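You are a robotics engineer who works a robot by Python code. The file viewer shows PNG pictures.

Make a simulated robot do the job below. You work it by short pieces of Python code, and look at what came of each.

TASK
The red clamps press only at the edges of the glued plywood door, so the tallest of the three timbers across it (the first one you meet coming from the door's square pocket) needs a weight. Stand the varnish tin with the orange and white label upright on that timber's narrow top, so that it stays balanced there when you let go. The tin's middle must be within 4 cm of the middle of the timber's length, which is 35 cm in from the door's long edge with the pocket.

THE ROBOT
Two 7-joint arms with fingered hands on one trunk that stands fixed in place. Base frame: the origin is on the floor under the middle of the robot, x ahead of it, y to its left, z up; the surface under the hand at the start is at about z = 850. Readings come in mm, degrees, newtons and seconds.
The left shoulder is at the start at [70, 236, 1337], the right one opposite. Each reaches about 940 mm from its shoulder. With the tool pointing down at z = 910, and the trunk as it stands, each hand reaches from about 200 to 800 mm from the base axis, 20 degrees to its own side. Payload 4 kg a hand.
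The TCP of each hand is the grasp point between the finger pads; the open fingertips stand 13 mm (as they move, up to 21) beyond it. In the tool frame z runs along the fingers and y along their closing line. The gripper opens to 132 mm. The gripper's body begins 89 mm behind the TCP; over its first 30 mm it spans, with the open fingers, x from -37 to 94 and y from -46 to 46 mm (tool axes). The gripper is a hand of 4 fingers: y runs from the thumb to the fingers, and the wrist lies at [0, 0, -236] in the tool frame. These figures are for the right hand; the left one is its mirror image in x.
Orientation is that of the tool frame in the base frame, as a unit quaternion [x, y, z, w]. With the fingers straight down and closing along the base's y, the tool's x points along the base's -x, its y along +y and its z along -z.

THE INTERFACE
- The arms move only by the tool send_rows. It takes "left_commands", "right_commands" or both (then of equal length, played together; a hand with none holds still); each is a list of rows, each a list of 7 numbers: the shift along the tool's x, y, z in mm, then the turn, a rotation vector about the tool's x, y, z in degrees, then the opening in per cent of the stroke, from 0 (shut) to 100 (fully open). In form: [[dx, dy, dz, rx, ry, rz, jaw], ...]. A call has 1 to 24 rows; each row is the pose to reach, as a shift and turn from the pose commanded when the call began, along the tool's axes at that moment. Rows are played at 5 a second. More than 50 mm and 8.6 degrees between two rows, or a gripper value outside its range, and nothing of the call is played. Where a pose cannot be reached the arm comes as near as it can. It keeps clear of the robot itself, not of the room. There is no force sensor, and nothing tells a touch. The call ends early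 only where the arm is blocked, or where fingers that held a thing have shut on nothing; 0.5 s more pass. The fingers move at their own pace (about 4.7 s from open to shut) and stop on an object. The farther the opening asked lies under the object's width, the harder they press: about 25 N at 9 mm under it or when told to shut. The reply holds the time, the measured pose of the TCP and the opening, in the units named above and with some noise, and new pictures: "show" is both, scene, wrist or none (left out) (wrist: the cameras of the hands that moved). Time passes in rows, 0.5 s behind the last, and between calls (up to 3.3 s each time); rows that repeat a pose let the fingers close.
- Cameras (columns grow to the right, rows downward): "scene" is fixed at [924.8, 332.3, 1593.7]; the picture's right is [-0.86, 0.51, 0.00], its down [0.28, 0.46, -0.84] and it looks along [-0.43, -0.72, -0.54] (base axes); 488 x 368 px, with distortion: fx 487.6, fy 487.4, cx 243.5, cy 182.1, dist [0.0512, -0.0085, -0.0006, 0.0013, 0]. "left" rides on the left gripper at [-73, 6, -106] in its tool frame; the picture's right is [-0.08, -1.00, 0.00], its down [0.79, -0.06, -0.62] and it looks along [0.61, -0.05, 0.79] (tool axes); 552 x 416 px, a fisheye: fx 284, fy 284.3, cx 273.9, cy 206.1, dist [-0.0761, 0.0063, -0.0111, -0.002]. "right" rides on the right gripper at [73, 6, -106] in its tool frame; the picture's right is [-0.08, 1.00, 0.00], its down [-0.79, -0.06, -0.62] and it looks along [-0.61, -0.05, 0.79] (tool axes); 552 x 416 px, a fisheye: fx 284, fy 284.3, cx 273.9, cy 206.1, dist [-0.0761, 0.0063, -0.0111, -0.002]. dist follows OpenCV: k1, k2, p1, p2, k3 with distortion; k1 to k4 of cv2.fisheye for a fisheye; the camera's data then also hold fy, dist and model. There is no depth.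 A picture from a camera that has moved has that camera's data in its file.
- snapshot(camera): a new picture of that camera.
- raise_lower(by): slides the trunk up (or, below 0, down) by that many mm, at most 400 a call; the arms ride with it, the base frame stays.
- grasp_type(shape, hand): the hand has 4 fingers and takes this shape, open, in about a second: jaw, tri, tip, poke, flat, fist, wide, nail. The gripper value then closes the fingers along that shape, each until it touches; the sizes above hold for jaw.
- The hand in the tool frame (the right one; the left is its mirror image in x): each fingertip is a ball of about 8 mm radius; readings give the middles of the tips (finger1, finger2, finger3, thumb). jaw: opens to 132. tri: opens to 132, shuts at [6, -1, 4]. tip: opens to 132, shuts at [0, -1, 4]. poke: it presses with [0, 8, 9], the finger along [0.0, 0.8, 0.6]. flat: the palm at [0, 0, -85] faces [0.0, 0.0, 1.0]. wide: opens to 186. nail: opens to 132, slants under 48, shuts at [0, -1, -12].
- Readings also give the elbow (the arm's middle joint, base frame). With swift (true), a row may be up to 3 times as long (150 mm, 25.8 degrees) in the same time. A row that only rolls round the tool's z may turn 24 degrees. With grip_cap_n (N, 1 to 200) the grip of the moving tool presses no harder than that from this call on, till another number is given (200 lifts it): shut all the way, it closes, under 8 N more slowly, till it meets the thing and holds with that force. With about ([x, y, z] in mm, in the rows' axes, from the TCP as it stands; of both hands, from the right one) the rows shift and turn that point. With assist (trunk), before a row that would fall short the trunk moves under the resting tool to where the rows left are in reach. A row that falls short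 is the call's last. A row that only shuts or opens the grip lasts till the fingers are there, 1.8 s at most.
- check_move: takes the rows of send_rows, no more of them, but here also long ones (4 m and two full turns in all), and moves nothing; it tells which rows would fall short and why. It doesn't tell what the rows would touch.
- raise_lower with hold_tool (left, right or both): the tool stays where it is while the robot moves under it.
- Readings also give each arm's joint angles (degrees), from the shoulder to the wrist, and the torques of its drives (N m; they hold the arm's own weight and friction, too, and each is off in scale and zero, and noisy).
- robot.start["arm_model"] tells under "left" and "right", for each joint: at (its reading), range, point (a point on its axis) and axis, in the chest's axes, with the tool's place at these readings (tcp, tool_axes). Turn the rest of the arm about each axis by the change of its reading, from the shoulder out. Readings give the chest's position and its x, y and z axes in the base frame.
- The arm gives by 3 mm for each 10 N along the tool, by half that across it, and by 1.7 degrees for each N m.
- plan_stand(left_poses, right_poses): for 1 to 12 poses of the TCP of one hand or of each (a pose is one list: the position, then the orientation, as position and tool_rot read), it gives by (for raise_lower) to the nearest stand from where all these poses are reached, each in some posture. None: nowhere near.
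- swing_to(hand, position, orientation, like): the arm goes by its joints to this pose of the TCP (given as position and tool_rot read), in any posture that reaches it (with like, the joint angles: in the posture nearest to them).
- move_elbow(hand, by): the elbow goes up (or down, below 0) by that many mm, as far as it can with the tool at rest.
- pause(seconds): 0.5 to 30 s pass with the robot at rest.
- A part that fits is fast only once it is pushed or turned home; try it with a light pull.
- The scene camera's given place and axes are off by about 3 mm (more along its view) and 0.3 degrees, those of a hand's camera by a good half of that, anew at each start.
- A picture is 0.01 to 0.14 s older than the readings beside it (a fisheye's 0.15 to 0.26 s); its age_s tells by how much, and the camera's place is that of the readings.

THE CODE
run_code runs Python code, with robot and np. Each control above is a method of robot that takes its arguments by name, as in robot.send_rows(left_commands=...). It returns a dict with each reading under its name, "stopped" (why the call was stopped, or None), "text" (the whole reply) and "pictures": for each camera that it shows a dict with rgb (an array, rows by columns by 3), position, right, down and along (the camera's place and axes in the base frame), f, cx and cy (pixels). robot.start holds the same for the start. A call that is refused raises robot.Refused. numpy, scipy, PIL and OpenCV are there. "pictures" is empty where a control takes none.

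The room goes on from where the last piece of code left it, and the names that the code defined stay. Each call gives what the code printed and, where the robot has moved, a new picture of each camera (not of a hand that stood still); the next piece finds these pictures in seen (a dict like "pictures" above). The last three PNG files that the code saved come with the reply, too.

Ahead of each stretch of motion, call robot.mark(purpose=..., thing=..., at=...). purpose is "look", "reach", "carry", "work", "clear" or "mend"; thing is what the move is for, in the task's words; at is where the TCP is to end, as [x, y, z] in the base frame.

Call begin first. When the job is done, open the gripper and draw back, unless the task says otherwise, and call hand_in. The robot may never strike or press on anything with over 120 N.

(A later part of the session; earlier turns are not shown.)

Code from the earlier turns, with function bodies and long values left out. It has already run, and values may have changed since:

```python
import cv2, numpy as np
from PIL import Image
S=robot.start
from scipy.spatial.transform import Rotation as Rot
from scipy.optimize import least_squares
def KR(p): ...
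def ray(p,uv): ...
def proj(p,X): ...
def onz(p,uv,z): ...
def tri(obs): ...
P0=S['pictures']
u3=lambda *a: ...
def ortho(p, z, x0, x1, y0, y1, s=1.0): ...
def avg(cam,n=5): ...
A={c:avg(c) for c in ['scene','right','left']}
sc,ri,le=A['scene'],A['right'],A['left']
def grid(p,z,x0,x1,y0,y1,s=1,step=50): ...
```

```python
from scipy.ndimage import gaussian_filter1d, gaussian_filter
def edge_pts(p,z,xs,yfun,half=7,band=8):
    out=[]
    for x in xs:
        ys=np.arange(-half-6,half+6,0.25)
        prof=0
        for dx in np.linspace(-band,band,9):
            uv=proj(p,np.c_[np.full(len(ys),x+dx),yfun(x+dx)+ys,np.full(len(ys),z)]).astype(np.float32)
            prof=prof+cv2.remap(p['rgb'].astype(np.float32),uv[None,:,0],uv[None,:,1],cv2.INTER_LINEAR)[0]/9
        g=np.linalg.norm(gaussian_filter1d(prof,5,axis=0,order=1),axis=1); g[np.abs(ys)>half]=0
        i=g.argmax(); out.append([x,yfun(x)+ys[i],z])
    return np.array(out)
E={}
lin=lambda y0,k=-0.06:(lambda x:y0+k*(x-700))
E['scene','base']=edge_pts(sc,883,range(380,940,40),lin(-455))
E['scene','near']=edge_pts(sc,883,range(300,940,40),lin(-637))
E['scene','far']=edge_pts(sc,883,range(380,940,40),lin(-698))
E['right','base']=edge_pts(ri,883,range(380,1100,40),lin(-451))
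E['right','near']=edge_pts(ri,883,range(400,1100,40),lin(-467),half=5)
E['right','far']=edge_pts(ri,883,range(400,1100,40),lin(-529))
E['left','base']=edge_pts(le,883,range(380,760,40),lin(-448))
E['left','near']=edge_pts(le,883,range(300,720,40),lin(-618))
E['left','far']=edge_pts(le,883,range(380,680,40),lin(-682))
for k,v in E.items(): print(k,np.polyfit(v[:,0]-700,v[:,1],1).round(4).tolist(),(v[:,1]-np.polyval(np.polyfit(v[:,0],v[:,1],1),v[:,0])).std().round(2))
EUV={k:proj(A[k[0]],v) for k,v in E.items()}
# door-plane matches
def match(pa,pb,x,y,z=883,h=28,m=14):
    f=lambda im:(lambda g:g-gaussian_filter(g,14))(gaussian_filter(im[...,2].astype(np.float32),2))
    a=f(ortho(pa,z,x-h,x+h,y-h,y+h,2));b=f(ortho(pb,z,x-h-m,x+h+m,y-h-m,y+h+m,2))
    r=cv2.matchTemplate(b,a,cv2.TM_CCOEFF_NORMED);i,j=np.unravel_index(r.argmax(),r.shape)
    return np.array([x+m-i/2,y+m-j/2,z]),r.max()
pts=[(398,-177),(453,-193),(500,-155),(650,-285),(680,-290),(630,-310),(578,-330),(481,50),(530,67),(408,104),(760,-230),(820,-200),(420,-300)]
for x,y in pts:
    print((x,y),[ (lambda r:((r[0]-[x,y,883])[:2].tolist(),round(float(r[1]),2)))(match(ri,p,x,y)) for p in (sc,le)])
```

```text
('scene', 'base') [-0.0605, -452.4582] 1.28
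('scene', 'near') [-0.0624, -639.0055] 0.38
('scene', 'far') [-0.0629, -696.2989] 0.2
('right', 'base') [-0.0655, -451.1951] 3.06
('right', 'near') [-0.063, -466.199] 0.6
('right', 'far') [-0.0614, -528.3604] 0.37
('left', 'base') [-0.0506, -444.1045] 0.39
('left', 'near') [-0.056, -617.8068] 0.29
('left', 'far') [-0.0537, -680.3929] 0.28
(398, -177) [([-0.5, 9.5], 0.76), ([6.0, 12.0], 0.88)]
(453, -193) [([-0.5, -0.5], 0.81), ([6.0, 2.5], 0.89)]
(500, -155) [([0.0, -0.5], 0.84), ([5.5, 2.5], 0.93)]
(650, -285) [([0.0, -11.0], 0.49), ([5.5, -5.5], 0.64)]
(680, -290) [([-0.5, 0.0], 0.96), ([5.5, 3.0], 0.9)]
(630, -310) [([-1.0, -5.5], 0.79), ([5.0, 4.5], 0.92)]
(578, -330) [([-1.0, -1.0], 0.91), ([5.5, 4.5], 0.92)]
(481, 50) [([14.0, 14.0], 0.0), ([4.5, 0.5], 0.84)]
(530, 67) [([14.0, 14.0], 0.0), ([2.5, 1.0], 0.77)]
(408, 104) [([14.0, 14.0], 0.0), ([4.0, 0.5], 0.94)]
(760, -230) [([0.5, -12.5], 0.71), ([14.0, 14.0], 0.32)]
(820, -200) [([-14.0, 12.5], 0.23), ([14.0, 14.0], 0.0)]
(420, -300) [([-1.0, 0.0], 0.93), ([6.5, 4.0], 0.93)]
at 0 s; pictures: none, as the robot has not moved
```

```python
def corr(p,c):
    q=dict(p); R=Rot.from_rotvec(np.radians(c[3:6])).as_matrix()
    q['position']=p['position']+c[:3]
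    for k in ['right','down','along']: q[k]=R@p[k]
    return q
OBS=[]
for x,y in [(453,-193),(500,-155),(680,-290),(578,-330),(420,-300)]:
    OBS.append({'right':proj(ri,[x,y,883])[0],'scene':proj(sc,match(ri,sc,x,y)[0])[0],'left':proj(le,match(ri,le,x,y)[0])[0]})
for x,y in [(481,50),(408,104)]:
    OBS.append({'right':proj(ri,[x,y,883])[0],'left':proj(le,match(ri,le,x,y)[0])[0]})
o2w=lambda c,r:[950-r/1.7,150-c/1.7,883]
LID={'scene':proj(sc,o2w(657,617))[0],'left':proj(le,o2w(577,502))[0],'right':proj(ri,o2w(377,367))[0]}
init=[tri([(A[k],v) for k,v in o.items()])[0][:2] for o in OBS]
def res(v):
    C={'scene':corr(sc,v[0:6]),'right':corr(ri,v[6:12]),'left':corr(le,v[12:18])}
    zd,y0,k,w,zt=v[18:23]; lid=v[23:26]
    r=[v[0:3]/3,v[3:6]/.3,v[6:9]/1.8,v[9:12]/.25,v[12:15]/1.8,v[15:18]/.25]
    for i,o in enumerate(OBS):
        for c,uv in o.items(): r.append((proj(C[c],[*v[26+2*i:28+2*i],zd])[0]-uv)/.4)
    for c,uv in LID.items(): r.append((proj(C[c],lid)[0]-uv)/.4)
    for (c,e),uv in EUV.items():
        X=onz(C[c],uv,zd if e=='base' else zt)
        r.append((X[:,1]-(y0+k*(X[:,0]-700)+(-w/2 if e=='far' else w/2)))/(5 if e=='base' else 1.5))
    return np.concatenate(r)
f=least_squares(res,np.r_[np.zeros(18),883,-472,-.06,45,1020,648,-137,1008,np.ravel(init)],loss='soft_l1')
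sd=np.sqrt(np.diag(np.linalg.inv(f.jac.T@f.jac)))
np.set_printoptions(precision=2)
print(f.x[:18].reshape(3,6)); print(f.x[18:26],sd[18:26],f.cost)
C={'scene':corr(sc,f.x[0:6]),'right':corr(ri,f.x[6:12]),'left':corr(le,f.x[12:18])}
zd=f.x[18]; lid=f.x[23:26]
print('door edge',onz(C['scene'],[u3(875,668),u3(1100,872),u3(1340,1088)],zd),onz(C['left'],[u3(600,487),u3(1100,519)],zd),onz(C['right'],[u3(800,97),u3(1100,99),u3(400,175),u3(600,937),u3(900,932)],zd))
ims=[]
for c,p in C.items():
    im=grid(p,lid[2],570,730,-220,-60,3,20)
    for R_ in (50,55): cv2.circle(im,(int((-60-lid[1])*3),int((730-lid[0])*3)),R_*3,(0,255,0))
    im2=grid(p,zd,570,730,-220,-60,3,20)
    for R_ in (50,55): cv2.circle(im2,(int((-60-lid[1])*3),int((730-lid[0])*3)),R_*3,(0,255,0))
    ims.append(np.vstack([im,im2]))
Image.fromarray(np.hstack(ims)).save('tin.png')
```

```text
[[ 1.81  0.29 -0.09  0.06 -0.04  0.08]
 [ 0.86 -0.13 -0.85 -0.09 -0.07  0.03]
 [-2.    0.02  0.89 -0.25  0.   -0.19]]
[ 881.1  -475.85   -0.06   46.77 1015.79  647.05 -140.3  1001.95] [3.59 2.54 0.   0.42 3.11 2.2  1.65 2.95] 9.253750529661328
door edge [[ 347.69 -411.74  881.1 ]
 [ 349.9  -152.19  881.1 ]
 [ 350.85   41.93  881.1 ]] [[ 346.03  154.46  881.1 ]
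 [ 347.44 -196.28  881.1 ]] [[ 347.98 -399.77  881.1 ]
 [ 348.17 -205.48  881.1 ]
 [ 346.41 -681.03  881.1 ]
 [1272.72 -753.17  881.1 ]
 [1268.03 -358.91  881.1 ]]
at 0 s; pictures: tin.png
```

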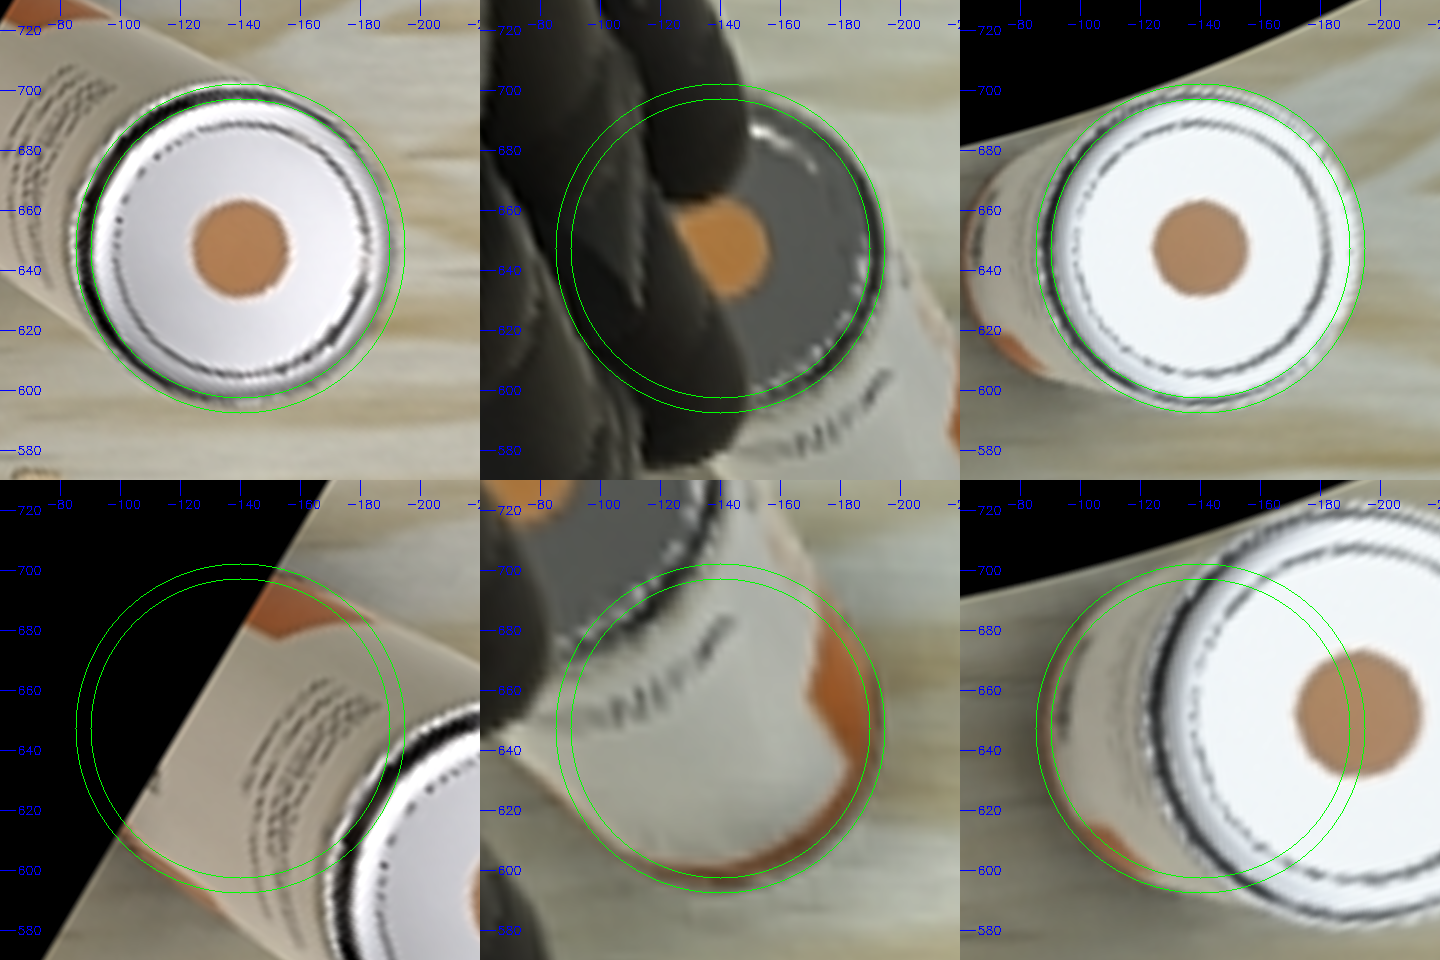

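```python
def tool_pt(p,pos,q,uv,xplane):
    R=Rot.from_quat(q).as_matrix(); o=R.T@(p['position']-np.array(pos)); d=R.T@ray(p,uv)
    return o+d*(xplane-o[0])/d[0]
for n,uv,xp in [('pip',(243,532),-34),('dip',(303,405),-33),('tip',(362,388),-23),('t pip',(1301,738),-12),('t dip',(1288,595),-11),('t tip',(1240,565),0),('mcp',(360,1000),-30)]:
    print(n,tool_pt(le,S['left_position'],S['left_tool_rot'],u3(*uv),xp))
R=Rot.from_quat(S['left_tool_rot']).as_matrix()
for n,a,b in [('pip',(243,532),(1217,613)),('dip',(303,405),(1228,711)),('tpip',(1301,738),(1030,455)),('tdip',(1288,595),(998,501))]:
    X,e=tri([(C['left'],u3(*a)),(C['scene'],u3(*b))]); print(n,R.T@(X-S['left_position']),e)
print('clamp handle top',tri([(C['scene'],u3(886,235)),(C['right'],u3(535,105)),(C['left'],u3(1537,885))]))
print('timber near end',onz(C['left'],u3(1355,810),1016), 'far clamp',onz(C['right'],u3(780,1048),1016))
AM=S['arm_model']
def fk(hand,q,chest=None,axes=None):
    m=AM[hand]; chest=np.array(S['chest position'] if chest is None else chest); Ax=np.array(S['chest axes'] if axes is None else axes).T
    R=np.eye(3);t=np.zeros(3);P=[]
    for i in range(7):
        p=np.array(m['point'][i]);a=np.array(m['axis'][i]);P.append(R@p+t)
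        Ri=Rot.from_rotvec(a/np.linalg.norm(a)*np.radians(q[i]-m['at'][i])).as_matrix()
        t=t+R@(p-Ri@p);R=R@Ri
    return chest+Ax@(R@m['tcp']+t),Ax@R@np.array(m['tool_axes']).T,chest+np.array(P)@Ax.T
def ik(hand,pos,Rm,q0):
    rg=np.array(AM[hand]['range'])
    def r(q):
        p,R,_=fk(hand,q); return np.r_[p-pos,Rot.from_matrix(R@Rm.T).as_rotvec()*300,(q-q0)*.02]
    s=least_squares(r,np.clip(q0,rg[:,0]+.1,rg[:,1]-.1),bounds=(rg[:,0],rg[:,1])); return s.x,np.linalg.norm(s.fun[:6])
Rdown=lambda yaw:Rot.from_euler('z',yaw,degrees=True)*Rot.from_quat([0,1,0,0])
def row(p0,R0,p,R,g): return [*R0.inv().apply(np.array(p,float)-p0),*np.degrees((R0.inv()*R).as_rotvec()),g]
p0=np.array(S['right_position']);R0=Rot.from_quat(S['right_tool_rot'])
for yaw in (-45,0,30,60,90):
    W=[[647,-140,1080],[647,-140,980],[647,-140,1150],[698,-476,1150],[698,-476,1115],[698,-476,1230]]
    print(yaw,robot.check_move(right_commands=[row(p0,R0,w,Rdown(yaw),100) for w in W])['text'])
    q=np.array(S['right_joint angles'])
    for w in W:
        q,e=ik('right',np.array(w),Rdown(yaw).as_matrix(),q); print('   ',q.round(0),round(e,1))
```

```text
pip [-34.    63.99 -46.2 ]
dip [-33.    76.94 -11.88]
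tip [-23.    83.8   17.06]
t pip [-12.   -58.15 -44.41]
t dip [-11.   -72.65 -11.35]
t tip [  0.  -78.7  13.8]
mcp [-30.    30.84 -89.68]
pip [-33.67  61.47 -49.75] [array([-0.35,  1.21]), array([-0.31,  0.26])]
dip [-33.13  73.23 -17.41] [array([-0.22,  0.55]), array([-0.22,  0.12])]
tpip [ -5.19 -61.89 -41.58] [array([-1.36,  0.98]), array([-0.61, -0.03])]
tdip [-14.56 -65.79 -21.2 ] [array([ 0.25, -0.1 ]), array([0.1 , 0.03])]
clamp handle top (array([ 327.9 , -455.79, 1222.65]), [array([0.47, 0.95]), array([-0.91,  0.86]), array([0.32, 0.57])])
timber near end [ 174.12 -469.47 1016.  ] far clamp [1330.39 -514.82 1016.  ]
-45 right hand would fall short: row 1, 2, 3, 4, 5, 6 (row 1: joint 2, 5 at its end (1 is at the shoulder); short by 138.0 mm and 15.0 degrees; another posture of the arm reaches the last pose; with assist the robot looks for a place from which the rows are in reach)
right fingertips at the last pose, as now bent (base frame): [[734.0, -408.0, 1226.0], [750.0, -424.0, 1226.0], [766.0, -440.0, 1226.0], [645.0, -529.0, 1227.0]]
    [-66. 147.  63.  92. -65.  18. 105.] 76.5
    [-66. 147.  49.  96. -48.  14. 109.] 99.7
    [-66. 147.  73.  88. -77.  18. 101.] 72.8
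    [-66. 147.  48.  42. -80.  33.  52.] 40.3
    [-66. 147.  40.  47. -70.  38.  59.] 36.8
    [-58. 147.  46.  44. -84.  35.  50.] 56.3
0 right hand would fall short: row 1, 2, 3, 4, 5, 6 (row 1: joint 2, 5 at its end (1 is at the shoulder); short by 138.0 mm and 0.0 degrees; another posture of the arm reaches the last pose; with assist the robot looks for a place from which the rows are in reach)
right fingertips at the last pose, as now bent (base frame): [[675.0, -402.0, 1226.0], [698.0, -402.0, 1226.0], [721.0, -402.0, 1226.0], [698.0, -551.0, 1227.0]]
    [-66. 147.  63.  92. -65.  18.  60.] 76.5
    [-66. 147.  49.  96. -48.  14.  64.] 99.7
    [-66. 147.  73.  88. -77.  18.  56.] 72.8
    [-66. 147.  48.  42. -80.  33.   7.] 40.3
    [-66. 147.  40.  47. -70.  38.  14.] 36.8
    [-58. 147.  46.  44. -84.  35.   5.] 56.2
30 right hand would fall short: row 1, 2, 3, 4, 5, 6 (row 1: joint 2, 5 at its end (1 is at the shoulder); short by 138.0 mm and 10.0 degrees; another posture of the arm reaches the last pose; with assist the robot looks for a place from which the rows are in reach)
right fingertips at the last pose, as now bent (base frame): [[641.0, -424.0, 1226.0], [661.0, -412.0, 1226.0], [680.0, -401.0, 1226.0], [735.0, -541.0, 1227.0]]
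    [-66. 147.  63.  92. -65.  18.  30.] 76.4
    [-66. 147.  49.  97. -48.  14.  34.] 99.7
    [-66. 147.  73.  88. -77.  18.  26.] 72.8
    [-66. 147.  48.  42. -80.  33. -23.] 40.3
    [-66. 147.  40.  47. -70.  38. -16.] 36.8
    [-58. 147.  46.  44. -84.  35. -25.] 56.2
60 right hand would fall short: row 1, 2, 3, 4, 5, 6 (row 1: joint 2, 5 at its end (1 is at the shoulder); short by 138.0 mm and 19.0 degrees; another posture of the arm reaches the last pose; with assist the robot looks for a place from which the rows are in reach)
right fingertips at the last pose, as now bent (base frame): [[622.0, -459.0, 1226.0], [633.0, -439.0, 1226.0], [645.0, -419.0, 1226.0], [762.0, -514.0, 1227.0]]
    [-66. 147.  63.  92. -65.  18.  -0.] 76.4
    [-66. 147.  49.  97. -48.  14.   4.] 99.6
    [-66. 147.  73.  88. -77.  18.  -4.] 72.8
    [-66. 147.  48.  42. -80.  33. -53.] 40.3
    [-66. 147.  40.  47. -70.  38. -46.] 36.7
    [-58. 147.  46.  44. -84.  35. -55.] 56.2
90 right hand would fall short: row 1, 2, 3, 4, 5, 6 (row 1: joint 2, 5 at its end (1 is at the shoulder); short by 136.0 mm and 29.0 degrees; another posture of the arm reaches the last pose; with assist the robot looks for a place from which the rows are in reach)
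right fingertips at the last pose, as now bent (base frame): [[624.0, -499.0, 1226.0], [624.0, -476.0, 1226.0], [624.0, -453.0, 1226.0], [773.0, -476.0, 1227.0]]
    [-66. 147.  63.  92. -65.  18. -30.] 76.4
    [-66. 147.  49.  97. -48.  14. -26.] 99.6
    [-66. 147.  73.  88. -77.  18. -34.] 72.7
    [-66. 147.  48.  42. -80.  33. -83.] 40.2
    [-66. 147.  40.  47. -70.  38. -76.] 36.7
    [-58. 147.  46.  44. -84.  35. -85.] 56.2
at 0 s; pictures: scene
```

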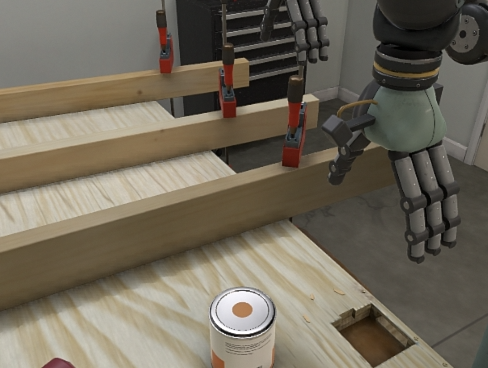

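```python
np.set_printoptions(precision=1,linewidth=160)
print('bar1 top',tri([(C['scene'],u3(903,185)),(C['left'],u3(1548,975))]))
for z in (1150,1200,1250,1300,1350): print(z,onz(C['scene'],u3(903,185),z),onz(C['left'],u3(1548,975),z))
rng=np.random.default_rng(0); rg=np.array(AM['right']['range'])
def sols(pos,R,n=40):
    out=[]
    for i in range(n):
        q,e=ik('right',np.array(pos),R.as_matrix(),rng.uniform(rg[:,0],rg[:,1]))
        if e<1: out.append(q)
    out.sort(key=lambda q:fk('right',q)[2][3][2]); return out
for w in ([647,-140,980],[647,-140,1150],[698,-476,1115],[698,-476,1200]):
    print(w)
    for q in sols(w,Rdown(0)): print('   ',q.round(0),'elbow',fk('right',q)[2][3].round(0),'margin',np.minimum(q-rg[:,0],rg[:,1]-q).min().round(0))
Image.fromarray(sc['rgb'][0:180,130:350]).resize((1320,1080),Image.BICUBIC).save('a.png')
Image.fromarray(le['rgb'][190:380,420:552]).resize((792,1140),Image.BICUBIC).save('b.png')
```

```text
bar1 top (array([ 388.3, -352.5, 1303.6]), [array([ 4. , -1.5]), array([ 2.8, -4.2])])
1150 [ 120.  -711.1 1150. ] [ -162.9 -1162.9  1150. ]
1200 [ 210.9 -593.5 1200. ] [  11.5 -902.5 1200. ]
1250 [ 301.8 -475.9 1250. ] [ 186.  -642.1 1250. ]
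1300 [ 392.7 -358.2 1300. ] [ 360.4 -381.6 1300. ]
1350 [ 483.7 -240.6 1350. ] [ 534.9 -121.2 1350. ]
[647, -140, 980]
    [ 88.  15. -96.  55. -84.   2.  41.] elbow [ 413. -295. 1323.] margin 0.0
    [ 88.  15. -96.  55. -84.   2.  41.] elbow [ 413. -295. 1323.] margin 0.0
    [ 88.  15. -96.  55. -84.   2.  41.] elbow [ 413. -295. 1323.] margin 0.0
    [ 88.  15. -96.  55. -84.   2.  41.] elbow [ 413. -295. 1323.] margin 0.0
    [ 88.  15. -96.  55. -84.   2.  41.] elbow [ 413. -295. 1323.] margin 0.0
    [  92.   15. -105.   58.  -79.    9.   44.] elbow [ 413. -294. 1342.] margin 5.0
    [ 110.    5. -147.   71.  -41.   35.   71.] elbow [ 404. -252. 1434.] margin 0.0
    [ 110.    5. -147.   71.  -41.   35.   71.] elbow [ 404. -252. 1434.] margin 0.0
[647, -140, 1150]
    [ 114.   12. -116.   60.  -84.   30.   45.] elbow [ 392. -278. 1464.] margin 0.0
    [ 114.   12. -116.   60.  -84.   30.   45.] elbow [ 392. -278. 1464.] margin 0.0
    [ 114.   12. -116.   60.  -84.   30.   45.] elbow [ 392. -278. 1464.] margin 0.0
    [ 114.   12. -116.   60.  -84.   30.   45.] elbow [ 392. -278. 1464.] margin 0.0
    [ 114.   12. -116.   60.  -84.   30.   45.] elbow [ 392. -278. 1464.] margin 0.0
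    [ 114.   12. -116.   60.  -84.   30.   45.] elbow [ 392. -278. 1464.] margin 0.0
    [ 128.    5. -147.   73.  -48.   51.   68.] elbow [ 360. -248. 1530.] margin 0.0
    [ 128.    5. -147.   73.  -48.   51.   68.] elbow [ 360. -248. 1530.] margin 0.0
    [ 128.    5. -147.   73.  -48.   51.   68.] elbow [ 360. -248. 1530.] margin 0.0
[698, -476, 1115]
    [  66.   19.    9.   47.   -2. -114. -109.] elbow [ 380. -354. 1233.] margin 1.0
    [  66.   19.   13.   46.  -11. -114. -102.] elbow [ 381. -354. 1235.] margin 1.0
    [  68.   21.   -3.   43.   26. -114. -132.] elbow [ 383. -357. 1244.] margin 1.0
    [  70.   19.   21.   40.  -35. -114.  -82.] elbow [ 385. -357. 1252.] margin 1.0
    [  72.   20.  -11.   35.   45. -114. -148.] elbow [ 390. -352. 1267.] margin 1.0
    [ 90.  27.   3.   2. -58. -94. -58.] elbow [ 379. -393. 1368.] margin 0.0
    [  90.   15.   -3.    2.   58.  -94. -164.] elbow [ 405. -326. 1368.] margin 0.0
    [  90.   15.   -3.    2.   58.  -94. -164.] elbow [ 405. -326. 1368.] margin 0.0
[698, -476, 1200]
    [  89.   23.   20.   17.  -52. -115.  -64.] elbow [ 385. -382. 1359.] margin 0.0
    [  89.   23.   20.   17.  -52. -115.  -64.] elbow [ 385. -382. 1360.] margin 0.0
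    [  97.   26.    8.    2.  -52. -104.  -64.] elbow [ 374. -390. 1407.] margin 0.0
    [  97.   16.  -13.    2.   51. -104. -158.] elbow [ 399. -324. 1407.] margin 0.0
at 0 s; pictures: a.png, b.png
```

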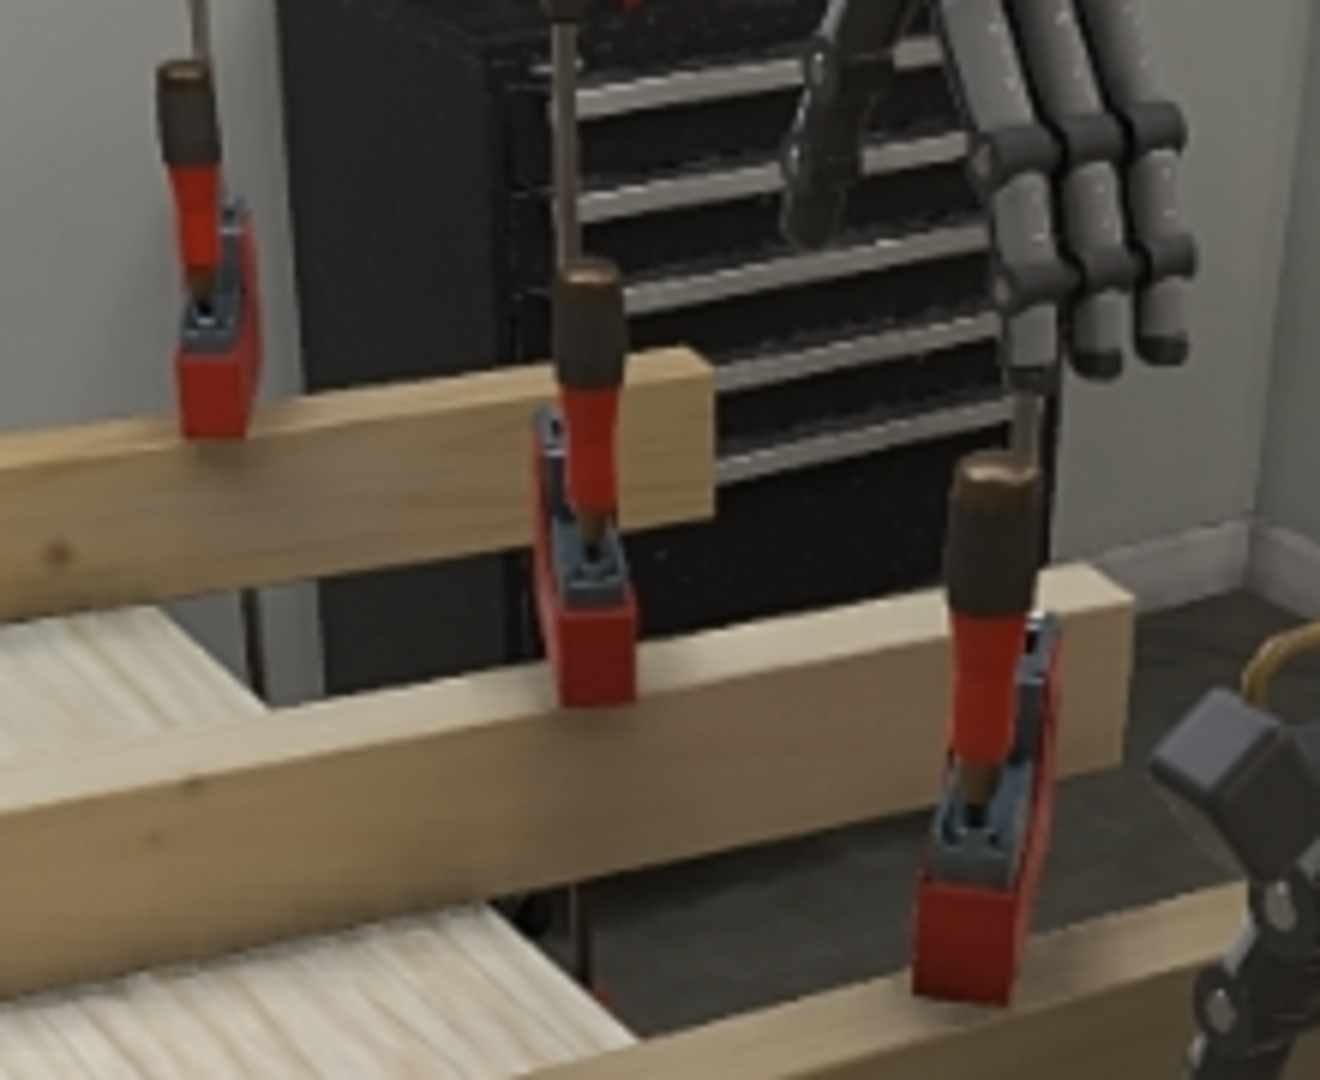

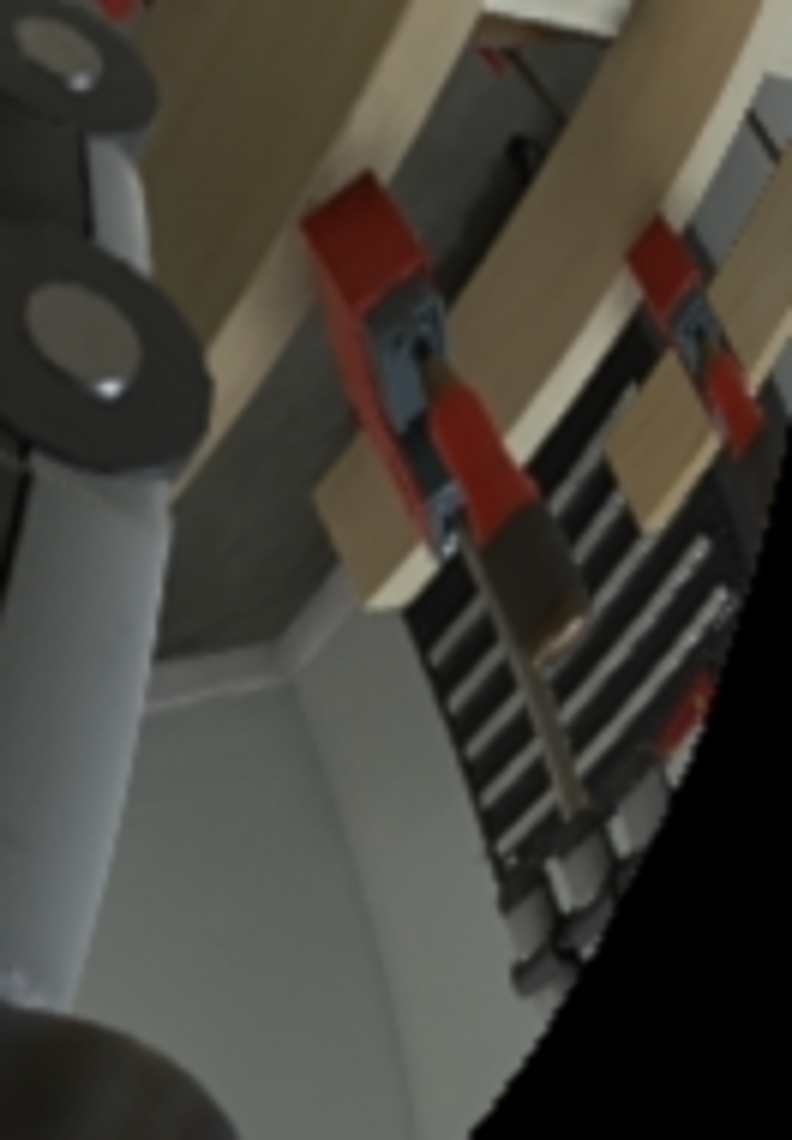

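```python
def Rg(yaw,pitch,flip=False):
    a,t=np.radians([yaw,pitch]); z=np.array([np.cos(a)*np.cos(t),np.sin(a)*np.cos(t),-np.sin(t)])
    x=np.array([np.cos(a)*np.sin(t),np.sin(a)*np.sin(t),np.cos(t)])*(-1 if flip else 1)
    return Rot.from_matrix(np.c_[x,np.cross(z,x),z])
m_=AM['right'];PT=np.array(m_['point']);AX=np.array(m_['axis']);AX/=np.linalg.norm(AX,axis=1)[:,None];AT=np.array(m_['at'])
KK=[np.array([[0,-a[2],a[1]],[a[2],0,-a[0]],[-a[1],a[0],0]]) for a in AX];K2=[k@k for k in KK]
CA=np.array(S['chest axes']).T;CH=np.array(S['chest position']);TA=np.array(m_['tool_axes']).T;TC=np.array(m_['tcp'])
def fkr(q,dz=0):
    R=np.eye(3);t=np.zeros(3);P=[];th=np.radians(q-AT)
    for i in range(7):
        P.append(R@PT[i]+t);Ri=np.eye(3)+np.sin(th[i])*KK[i]+(1-np.cos(th[i]))*K2[i]
        t=t+R@(PT[i]-Ri@PT[i]);R=R@Ri
    c=CH+[0,0,dz]; return c+CA@(R@TC+t),CA@R@TA,c+np.array(P)@CA.T
def best(pos,R,dz,q0):
    Rm=R.as_matrix()
    def r(q):
        p,Rr,_=fkr(q,dz); mg=np.minimum(q-rg[:,0],rg[:,1]-q)
        return np.r_[p-pos,(Rr-Rm).ravel()*200,np.exp(-mg/12)*2]
    s=least_squares(r,np.clip(q0,rg[:,0]+.1,rg[:,1]-.1),bounds=(rg[:,0],rg[:,1]),max_nfev=60)
    return s.x,np.linalg.norm(s.fun[:12])
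def clr(q,dz):
    p,_,P=fkr(q,dz); pts=np.vstack([np.linspace(a,b,12) for a,b in zip([P[1],P[3],P[4],P[5]],[P[3],P[4],P[5],p])])
    return [round(np.sqrt((pts[:,0]-x)**2+(pts[:,1]-y)**2+np.maximum(pts[:,2]-z,0)**2).min()) for x,y,z in [(328,-456,1228),(255,-537,1320)]]
qs=np.array(S['right_joint angles'])
import time;t0=time.time()
for pitch in (25,40,55):
  for dz in (0,-100):
    for nm,w,yaws in (('pick',[647,-140,965],(0,25,50)),('place',[698,-476,1100],(-30,0,30))):
      for yaw in yaws:
        q,e=best(np.array(w),Rg(yaw,pitch,True),dz,np.array([-40,135,20,90,-20,20,30.]))
        print(pitch,dz,nm,yaw,q.round(0),round(e,1),'mg',np.minimum(q-rg[:,0],rg[:,1]-q).min().round(0),fkr(q,dz)[2][3].round(0),clr(q,dz))
print(time.time()-t0)
```

```text
25 0 pick 0 [-66. 147.  27. 120.  -2. -54.  50.] 87.3 mg 0.0 [ 354. -413. 1433.] [165, 189]
25 0 pick 25 [-66. 147.  16. 114.  24. -33.  23.] 61.3 mg 0.0 [ 352. -418. 1430.] [136, 184]
25 0 pick 50 [-66. 147.  10. 104.  35.  -6.  11.] 59.8 mg 0.0 [ 351. -421. 1429.] [124, 181]
25 0 place -30 [-57. 134.  25. 103. -32. -50.  73.] 0.0 mg 9.0 [ 293. -478. 1451.] [147, 145]
25 0 place 0 [-47. 120.   7. 101.  14. -21.  26.] 0.0 mg 19.0 [ 219. -535. 1435.] [92, 60]
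25 0 place 30 [-57. 120.   6.  78.  33.  20.  20.] 0.0 mg 9.0 [ 236. -534. 1409.] [138, 54]
25 -100 pick 0 [-66. 147.  39. 121. -20. -60.  60.] 29.2 mg 0.0 [ 355. -409. 1338.] [118, 162]
25 -100 pick 25 [-65. 143.  23. 117.  23. -38.  19.] 0.1 mg 1.0 [ 339. -436. 1332.] [80, 132]
25 -100 pick 50 [-65. 140.  18. 104.  32.  -2.   9.] 0.1 mg 1.0 [ 329. -451. 1328.] [61, 114]
25 -100 place -30 [-47. 127.  34. 106. -46. -44.  70.] 0.0 mg 19.0 [ 250. -502. 1373.] [102, 63]
25 -100 place 0 [-31. 110.  15. 105. -10. -16.  22.] 0.0 mg 35.0 [ 160. -560. 1331.] [71, 1]
25 -100 place 30 [-37. 113.  11.  85.   9.  27.  12.] 0.0 mg 29.0 [ 179. -553. 1331.] [124, 26]
40 0 pick 0 [-66. 147.  34. 116. -18. -41.  61.] 66.8 mg 0.0 [ 355. -411. 1436.] [183, 192]
40 0 pick 25 [-66. 147.  25. 111.   4. -27.  33.] 32.7 mg 0.0 [ 354. -414. 1433.] [162, 188]
40 0 pick 50 [-66. 147.  18. 102.  17.  -2.  15.] 28.6 mg 0.0 [ 352. -417. 1431.] [150, 185]
40 0 place -30 [-54. 133.  30.  98. -41. -28.  73.] 0.0 mg 12.0 [ 285. -480. 1463.] [180, 154]
40 0 place 0 [-44. 122.  16.  97. -12.  -9.  33.] 0.0 mg 22.0 [ 223. -528. 1451.] [143, 99]
40 0 place 30 [-50. 123.  10.  80.   8.  26.  15.] 0.0 mg 16.0 [ 237. -524. 1439.] [162, 91]
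40 -100 pick 0 [-66. 147.  50. 117. -43. -41.  72.] 19.5 mg 0.0 [ 356. -405. 1343.] [124, 166]
40 -100 pick 25 [-61. 141.  36. 115. -11. -26.  36.] 0.0 mg 5.0 [ 329. -439. 1353.] [108, 127]
40 -100 pick 50 [-60. 139.  29. 105.   3.   3.  13.] 0.0 mg 6.0 [ 318. -453. 1350.] [90, 110]
40 -100 place -30 [-46. 129.  39.  98. -55. -23.  68.] 0.0 mg 18.0 [ 255. -493. 1383.] [134, 77]
40 -100 place 0 [-35. 117.  26.  97. -31.  -4.  30.] 0.0 mg 30.0 [ 189. -540. 1360.] [112, 29]
40 -100 place 30 [-38. 118.  20.  81. -15.  31.   8.] 0.0 mg 28.0 [ 200. -537. 1356.] [133, 25]
55 0 pick 0 [-66. 147.  40. 111. -31. -24.  66.] 61.0 mg 0.0 [ 355. -408. 1438.] [199, 195]
55 0 pick 25 [-66. 147.  34. 107. -17. -14.  40.] 30.5 mg 0.0 [ 355. -410. 1436.] [188, 192]
55 0 pick 50 [-66. 147.  30. 100.  -6.   4.  17.] 23.0 mg 0.0 [ 354. -412. 1434.] [181, 190]
55 0 place -30 [-54. 135.  34.  87. -48.  -6.  69.] 0.0 mg 12.0 [ 295. -468. 1467.] [209, 164]
55 0 place 0 [-48. 128.  24.  87. -30.   7.  36.] 0.0 mg 18.0 [ 256. -502. 1465.] [191, 140]
55 0 place 30 [-51. 129.  18.  75. -14.  33.  12.] 0.0 mg 15.0 [ 265. -499. 1457.] [193, 133]
55 -100 pick 0 [-66. 147.  57. 109. -52. -21.  71.] 20.4 mg 0.0 [ 355. -403. 1346.] [128, 167]
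55 -100 pick 25 [-62. 145.  47. 107. -34. -10.  43.] 0.1 mg 2.0 [ 341. -419. 1358.] [131, 151]
55 -100 pick 50 [-61. 142.  41. 101. -22.   9.  17.] 0.0 mg 5.0 [ 332. -431. 1358.] [124, 136]
55 -100 place -30 [-48. 134.  43.  84. -62.  -2.  63.] 0.0 mg 13.0 [ 275. -472. 1391.] [156, 98]
55 -100 place 0 [-42. 126.  35.  84. -46.  11.  31.] 0.0 mg 21.0 [ 235. -507. 1381.] [147, 68]
55 -100 place 30 [-44. 127.  29.  72. -36.  37.   3.] 0.0 mg 20.0 [ 245. -503. 1378.] [148, 65]
1.394242525100708
at 0 s; pictures: none, as the robot has not moved
```

```python
def family(pos,R,dz):
    Rm=R.as_matrix();out=[];q=np.array([-60,140,35,100,-20,0,20.])
    for j1 in np.arange(-66,-19,3):
        def r(v):
            p,Rr,_=fkr(np.r_[j1,v],dz);return np.r_[p-pos,(Rr-Rm).ravel()*200]
        s=least_squares(r,q[1:],max_nfev=40)
        if np.linalg.norm(s.fun)<.5:
            q=np.r_[j1,s.x];mg=np.minimum(q-rg[:,0],rg[:,1]-q).min()
            if mg>=0: out.append((q,mg,clr(q,dz)))
    return out
for pitch in (45,50,55,60):
  for dz in (-80,-110):
    for yaw in (30,45,60):
        F=family(np.array([647,-140,968]),Rg(yaw,pitch,True),dz)
        print(pitch,dz,yaw,[(int(q[0]),round(m),c) for q,m,c in F])
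print()
for pitch in (50,):
  for dz in (0,60):
    for yaw in (-20,-4,15,30):
        F=family(np.array([698,-476,1103]),Rg(yaw,pitch,True),dz)
        print(pitch,dz,yaw,[(int(q[0]),round(m),c) for q,m,c in F])
```

```text
45 -80 30 [(-66, 0, [104, 116]), (-63, 3, [118, 131]), (-60, 3, [135, 149])]
45 -80 45 [(-66, 0, [92, 101]), (-63, 3, [105, 116]), (-60, 5, [122, 137])]
45 -80 60 [(-66, 0, [97, 111]), (-63, 3, [111, 128]), (-60, 1, [130, 152])]
45 -110 30 [(-66, 0, [74, 95]), (-63, 3, [87, 102]), (-60, 6, [102, 114]), (-57, 5, [118, 130]), (-54, 1, [136, 151])]
45 -110 45 [(-66, 0, [64, 81]), (-63, 3, [76, 88]), (-60, 6, [88, 99]), (-57, 7, [104, 116]), (-54, 3, [122, 139])]
45 -110 60 [(-66, 0, [67, 89]), (-63, 3, [80, 97]), (-60, 6, [94, 111]), (-57, 4, [111, 131])]
50 -80 30 [(-66, 0, [115, 127]), (-63, 3, [130, 140]), (-60, 2, [147, 156])]
50 -80 45 [(-66, 0, [105, 114]), (-63, 3, [119, 127]), (-60, 4, [134, 145])]
50 -80 60 [(-66, 0, [108, 121]), (-63, 3, [123, 136]), (-60, 1, [139, 155])]
50 -110 30 [(-66, 0, [86, 108]), (-63, 3, [100, 115]), (-60, 6, [114, 126]), (-57, 3, [130, 140])]
50 -110 45 [(-66, 0, [76, 95]), (-63, 3, [89, 102]), (-60, 6, [102, 112]), (-57, 5, [118, 127]), (-54, 2, [135, 148])]
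50 -110 60 [(-66, 0, [79, 101]), (-63, 3, [91, 109]), (-60, 6, [106, 121]), (-57, 3, [123, 138])]
55 -80 30 [(-66, 0, [127, 141]), (-63, 3, [143, 153])]
55 -80 45 [(-66, 0, [119, 130]), (-63, 3, [133, 142]), (-60, 2, [149, 157])]
55 -80 60 [(-66, 0, [121, 135]), (-63, 3, [136, 148])]
55 -110 30 [(-66, 0, [97, 124]), (-63, 3, [111, 131]), (-60, 4, [126, 141]), (-57, 1, [143, 154])]
55 -110 45 [(-66, 0, [89, 112]), (-63, 3, [103, 119]), (-60, 6, [117, 129]), (-57, 3, [132, 143])]
55 -110 60 [(-66, 0, [91, 117]), (-63, 3, [105, 124]), (-60, 4, [120, 135]), (-57, 1, [136, 151])]
60 -80 30 [(-66, 0, [136, 157])]
60 -80 45 [(-66, 0, [130, 147]), (-63, 2, [146, 158])]
60 -80 60 [(-66, 0, [131, 151]), (-63, 1, [148, 163])]
60 -110 30 [(-66, 0, [105, 142]), (-63, 3, [120, 149]), (-60, 1, [135, 158])]
60 -110 45 [(-66, 0, [100, 131]), (-63, 3, [114, 138]), (-60, 2, [129, 148])]
60 -110 60 [(-66, 0, [101, 136]), (-63, 3, [115, 143]), (-60, 1, [131, 153])]

50 0 -20 [(-66, 0, [161, 83]), (-63, 3, [166, 94]), (-60, 6, [171, 105]), (-57, 9, [177, 116]), (-54, 12, [183, 130]), (-51, 15, [190, 146]), (-48, 13, [198, 167]), (-45, 7, [208, 196])]
50 0 -4 [(-66, 0, [155, 67]), (-63, 3, [158, 74]), (-60, 6, [161, 82]), (-57, 9, [164, 90]), (-54, 12, [168, 99]), (-51, 15, [173, 111]), (-48, 18, [177, 125]), (-45, 18, [183, 143]), (-42, 7, [193, 182])]
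50 0 15 [(-66, 0, [160, 61]), (-63, 3, [162, 67]), (-60, 6, [165, 73]), (-57, 9, [167, 80]), (-54, 12, [170, 89]), (-51, 15, [173, 99]), (-48, 18, [177, 111]), (-45, 20, [181, 129])]
50 0 30 [(-66, 0, [168, 67]), (-63, 3, [170, 74]), (-60, 6, [173, 82]), (-57, 9, [176, 89]), (-54, 12, [179, 99]), (-51, 15, [182, 112]), (-48, 14, [188, 139])]
50 60 -20 [(-66, 0, [193, 143]), (-63, 3, [198, 156]), (-60, 6, [204, 170]), (-57, 9, [210, 188]), (-54, 9, [218, 211])]
50 60 -4 [(-66, 0, [180, 119]), (-63, 3, [184, 129]), (-60, 6, [187, 139]), (-57, 9, [191, 151]), (-54, 12, [196, 168]), (-51, 10, [202, 196])]
50 60 15 [(-66, 0, [183, 112]), (-63, 3, [185, 119]), (-60, 6, [188, 128]), (-57, 9, [191, 140]), (-54, 12, [195, 156])]
50 60 30 [(-66, 0, [192, 119]), (-63, 3, [195, 129]), (-60, 6, [198, 140])]
at 0 s; pictures: none, as the robot has not moved
```

```python
from scipy.spatial.transform import Slerp
ease=lambda t:t*t*(3-2*t)
RG=Rg(42,55,True); G=np.array([647,-140,968.]); zt_=RG.apply([0,0,1])
PRE=G-65*zt_
def path1(n=15):
    w0=p0+R0.apply([0,0,-236]);w1=PRE+[0,0,90]+RG.apply([0,0,-236]); sl=Slerp([0,1],Rot.concatenate([R0,RG]));out=[]
    for i in range(1,n+1):
        s=ease(i/n);R=sl(s);w=w0+(w1-w0)*np.array([s,s**1.7,s]);out.append((w+R.apply([0,0,236]),R))
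    return out
PA=path1(); rows1=[row(p0,R0,p,R,100) for p,R in PA]
q=qs.copy()
for p,R in PA:
    q,e=best(p,R,0,q);print(p,q.round(0),round(e,1),clr(q,0))
print(robot.check_move(right_commands=rows1)['text'])
```

```text
[ 404.8 -387.6 1321.5] [ -1. 142.  16. 111. -76.  53.  36.] 0.0 [139, 212]
[ 413.9 -385.  1312.5] [ -2. 141.  17. 111. -75.  51.  36.] 0.0 [140, 220]
[ 427.8 -379.6 1298.7] [ -3. 138.  19. 112. -72.  48.  37.] 0.0 [144, 232]
[ 445.6 -370.8 1281.3] [ -6. 136.  21. 113. -70.  44.  38.] 0.0 [155, 247]
[ 466.  -358.3 1261.5] [-10. 133.  24. 114. -67.  39.  38.] 0.0 [172, 262]
[ 488.  -341.7 1240.3] [-15. 130.  27. 115. -64.  33.  38.] 0.0 [195, 243]
[ 510.6 -321.5 1218.7] [-22. 127.  32. 115. -61.  28.  36.] 0.0 [216, 222]
[ 532.7 -298.2 1197.5] [-29. 126.  38. 115. -59.  22.  34.] 0.0 [234, 199]
[ 553.5 -272.9 1177.5] [-37. 125.  43. 115. -55.  17.  32.] 0.0 [248, 180]
[ 572.2 -247.  1159.2] [-42. 127.  44. 114. -49.  13.  30.] 0.0 [241, 172]
[ 588.3 -221.9 1143.3] [-45. 129.  44. 113. -43.  10.  28.] 0.0 [232, 170]
[ 601.4 -199.4 1130. ] [-48. 132.  43. 112. -38.   8.  27.] 0.0 [226, 170]
[ 611.1 -181.3 1119.9] [-51. 134.  43. 111. -34.   6.  25.] 0.0 [222, 172]
[ 617.2 -169.3 1113.5] [-52. 135.  43. 111. -31.   5.  24.] 0.0 [220, 173]
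[ 619.3 -164.9 1111.2] [-53. 136.  43. 110. -30.   5.  24.] 0.0 [219, 174]
every row is in reach
right fingertips at the last pose, as now bent (base frame): [[558.0, -121.0, 1094.0], [572.0, -109.0, 1107.0], [586.0, -96.0, 1120.0], [671.0, -220.0, 1108.0]]
at 0 s; pictures: scene
```

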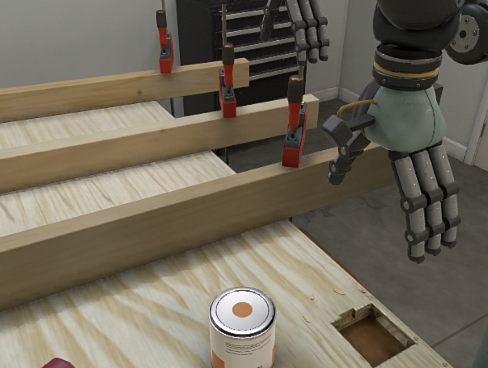

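```python
robot.mark(purpose="reach",thing="varnish tin with the orange and white label",at=G.tolist())
r1=robot.send_rows(right_commands=rows1,show='both'); print(r1['text'])
```

```text
t: 4.2
left_position: [559.2, 17.6, 1270.1]
left_tool_rot: [0.0, 1.0, 0.0, -0.002]
left_gripper_width: 131.7
left_shape: jaw
left_fingertips: [[-23.1, 73.7, 5.3], [0.0, 73.6, 5.8], [23.3, 74.3, 3.9], [0.1, -76.0, 3.5]]
left_joint angles: [138.6, 0.3, -125.9, 76.5, -69.6, 54.9, -109.7]
left_joint torques: [18.51, 5.15, 6.45, -8.94, -0.05, -0.12, 0.06]
left_elbow: [314.5, 212.0, 1584.9]
right_position: [618.9, -165.7, 1112.1]
right_tool_rot: [-0.343, 0.89, 0.107, 0.28]
right_gripper_width: 132.0
right_shape: jaw
right_fingertips: [[22.8, 74.1, 4.7], [0.2, 74.6, 4.5], [-22.7, 73.9, 5.9], [-0.1, -74.9, 4.5]]
right_joint angles: [-46.8, 139.7, 34.1, 112.0, -23.2, 5.7, 27.6]
right_joint torques: [16.26, 4.14, 7.53, -3.38, 0.99, -0.26, 0.1]
right_elbow: [289.8, -447.7, 1507.1]
right joints allow a turn about the tool's z of: [150.0, -200.0]
trunk travel left (down, up): [-816.0, 124.0]
chest position: [4.7, -1.3, 1336.3]
chest axes: [[1.0, 0.0, -0.0037], [0.0, 1.0, 0.0011], [0.0037, -0.0011, 1.0]]
at 4 s; pictures: scene, right
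```

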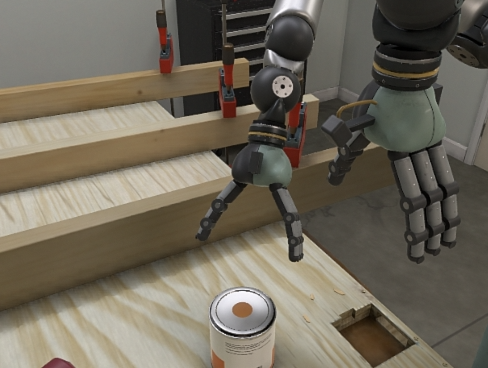

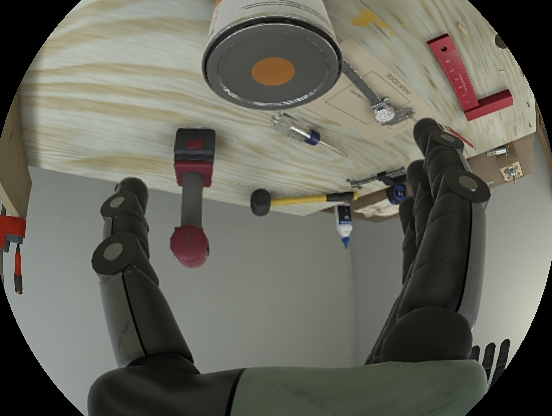

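```python
V1=dict(seen); V1['left']=robot.snapshot(camera='left')['pictures']['left']
def dot(p,guess,z=None,h=30):
    z=guess[2]; im=ortho(p,z,guess[0]-h,guess[0]+h,guess[1]-h,guess[1]+h,4).astype(float)
    m=((im[...,0]-im[...,2])/(im[...,0]+1)>.3).astype(np.uint8); n,l,st,ce=cv2.connectedComponentsWithStats(m); k=1+st[1:,4].argmax()
    X=np.array([guess[0]+h-ce[k][1]/4,guess[1]+h-ce[k][0]/4,z]); return proj(p,X)[0],X,np.sqrt(st[k,4]/np.pi)/4
for n,p in [('r',V1['right']),('s',C['scene']),('l',C['left'])]: print(n,dot(p,lid))
print(tri([(p,dot(p,lid)[0]) for p in (V1['right'],C['scene'],C['left'])]))
def ring(c,R,r,n=72):
    a=np.linspace(0,2*np.pi,n); return np.array(c)+R.apply(np.c_[r*np.cos(a),r*np.sin(a),0*a])
def overlay(p,curves,box=None,s=3,pts=()):
    h,w=p['rgb'].shape[:2]; x0,y0,x1,y1=box or (0,0,w,h)
    im=cv2.resize(p['rgb'][y0:y1,x0:x1],None,fx=s,fy=s,interpolation=cv2.INTER_CUBIC)
    for c in curves:
        for u in (proj(p,c)-[x0,y0]+.5)*s-.5: cv2.circle(im,(int(round(u[0])),int(round(u[1]))),1,(0,255,0),-1)
    for c in pts:
        u=((proj(p,c)-[x0,y0]+.5)*s-.5)[0]; cv2.circle(im,(int(u[0]),int(u[1])),int(8*p['f']*s/np.linalg.norm(c-p['position'])),(0,255,255))
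    return im
I=Rot.identity()
def pose(r): return np.array(r['right_position']),Rot.from_quat(r['right_tool_rot'])
pp,RR=pose(r1); print(np.degrees((RR*RG.inv()).as_rotvec()))
cs=f.x[:6].copy(); cl=f.x[12:18].copy()
Image.fromarray(overlay(V1['right'],[ring(lid,I,54),ring(lid,I,16)])).save('a.png')
Image.fromarray(overlay(corr(V1['scene'],cs),[ring(lid,I,54)],(170,0,350,368),4,pp+RR.apply(r1['right_fingertips']))).save('b.png')
Image.fromarray(overlay(corr(V1['left'],cl),[np.linspace([255,-537,1100],[255,-537,1320],12)],(276,0,552,416),3)).save('c.png')
```

```text
r (array([272.7,  71.7]), array([ 646.7, -138.4, 1001.9]), np.float64(17.39406642558585))
s (array([241.9, 309.2]), array([ 647.1, -139.9, 1001.9]), np.float64(15.414228351374366))
l (array([393.6,  34.3]), array([ 647.2, -139.8, 1001.9]), np.float64(14.263930046628163))
(array([ 646.9, -139.2, 1002.5]), [array([-1. ,  0.3]), array([0.3, 0. ]), array([-0.2,  0.1])])
[-0.1  0.   0.1]
at 4 s; pictures: a.png, b.png, c.png
```

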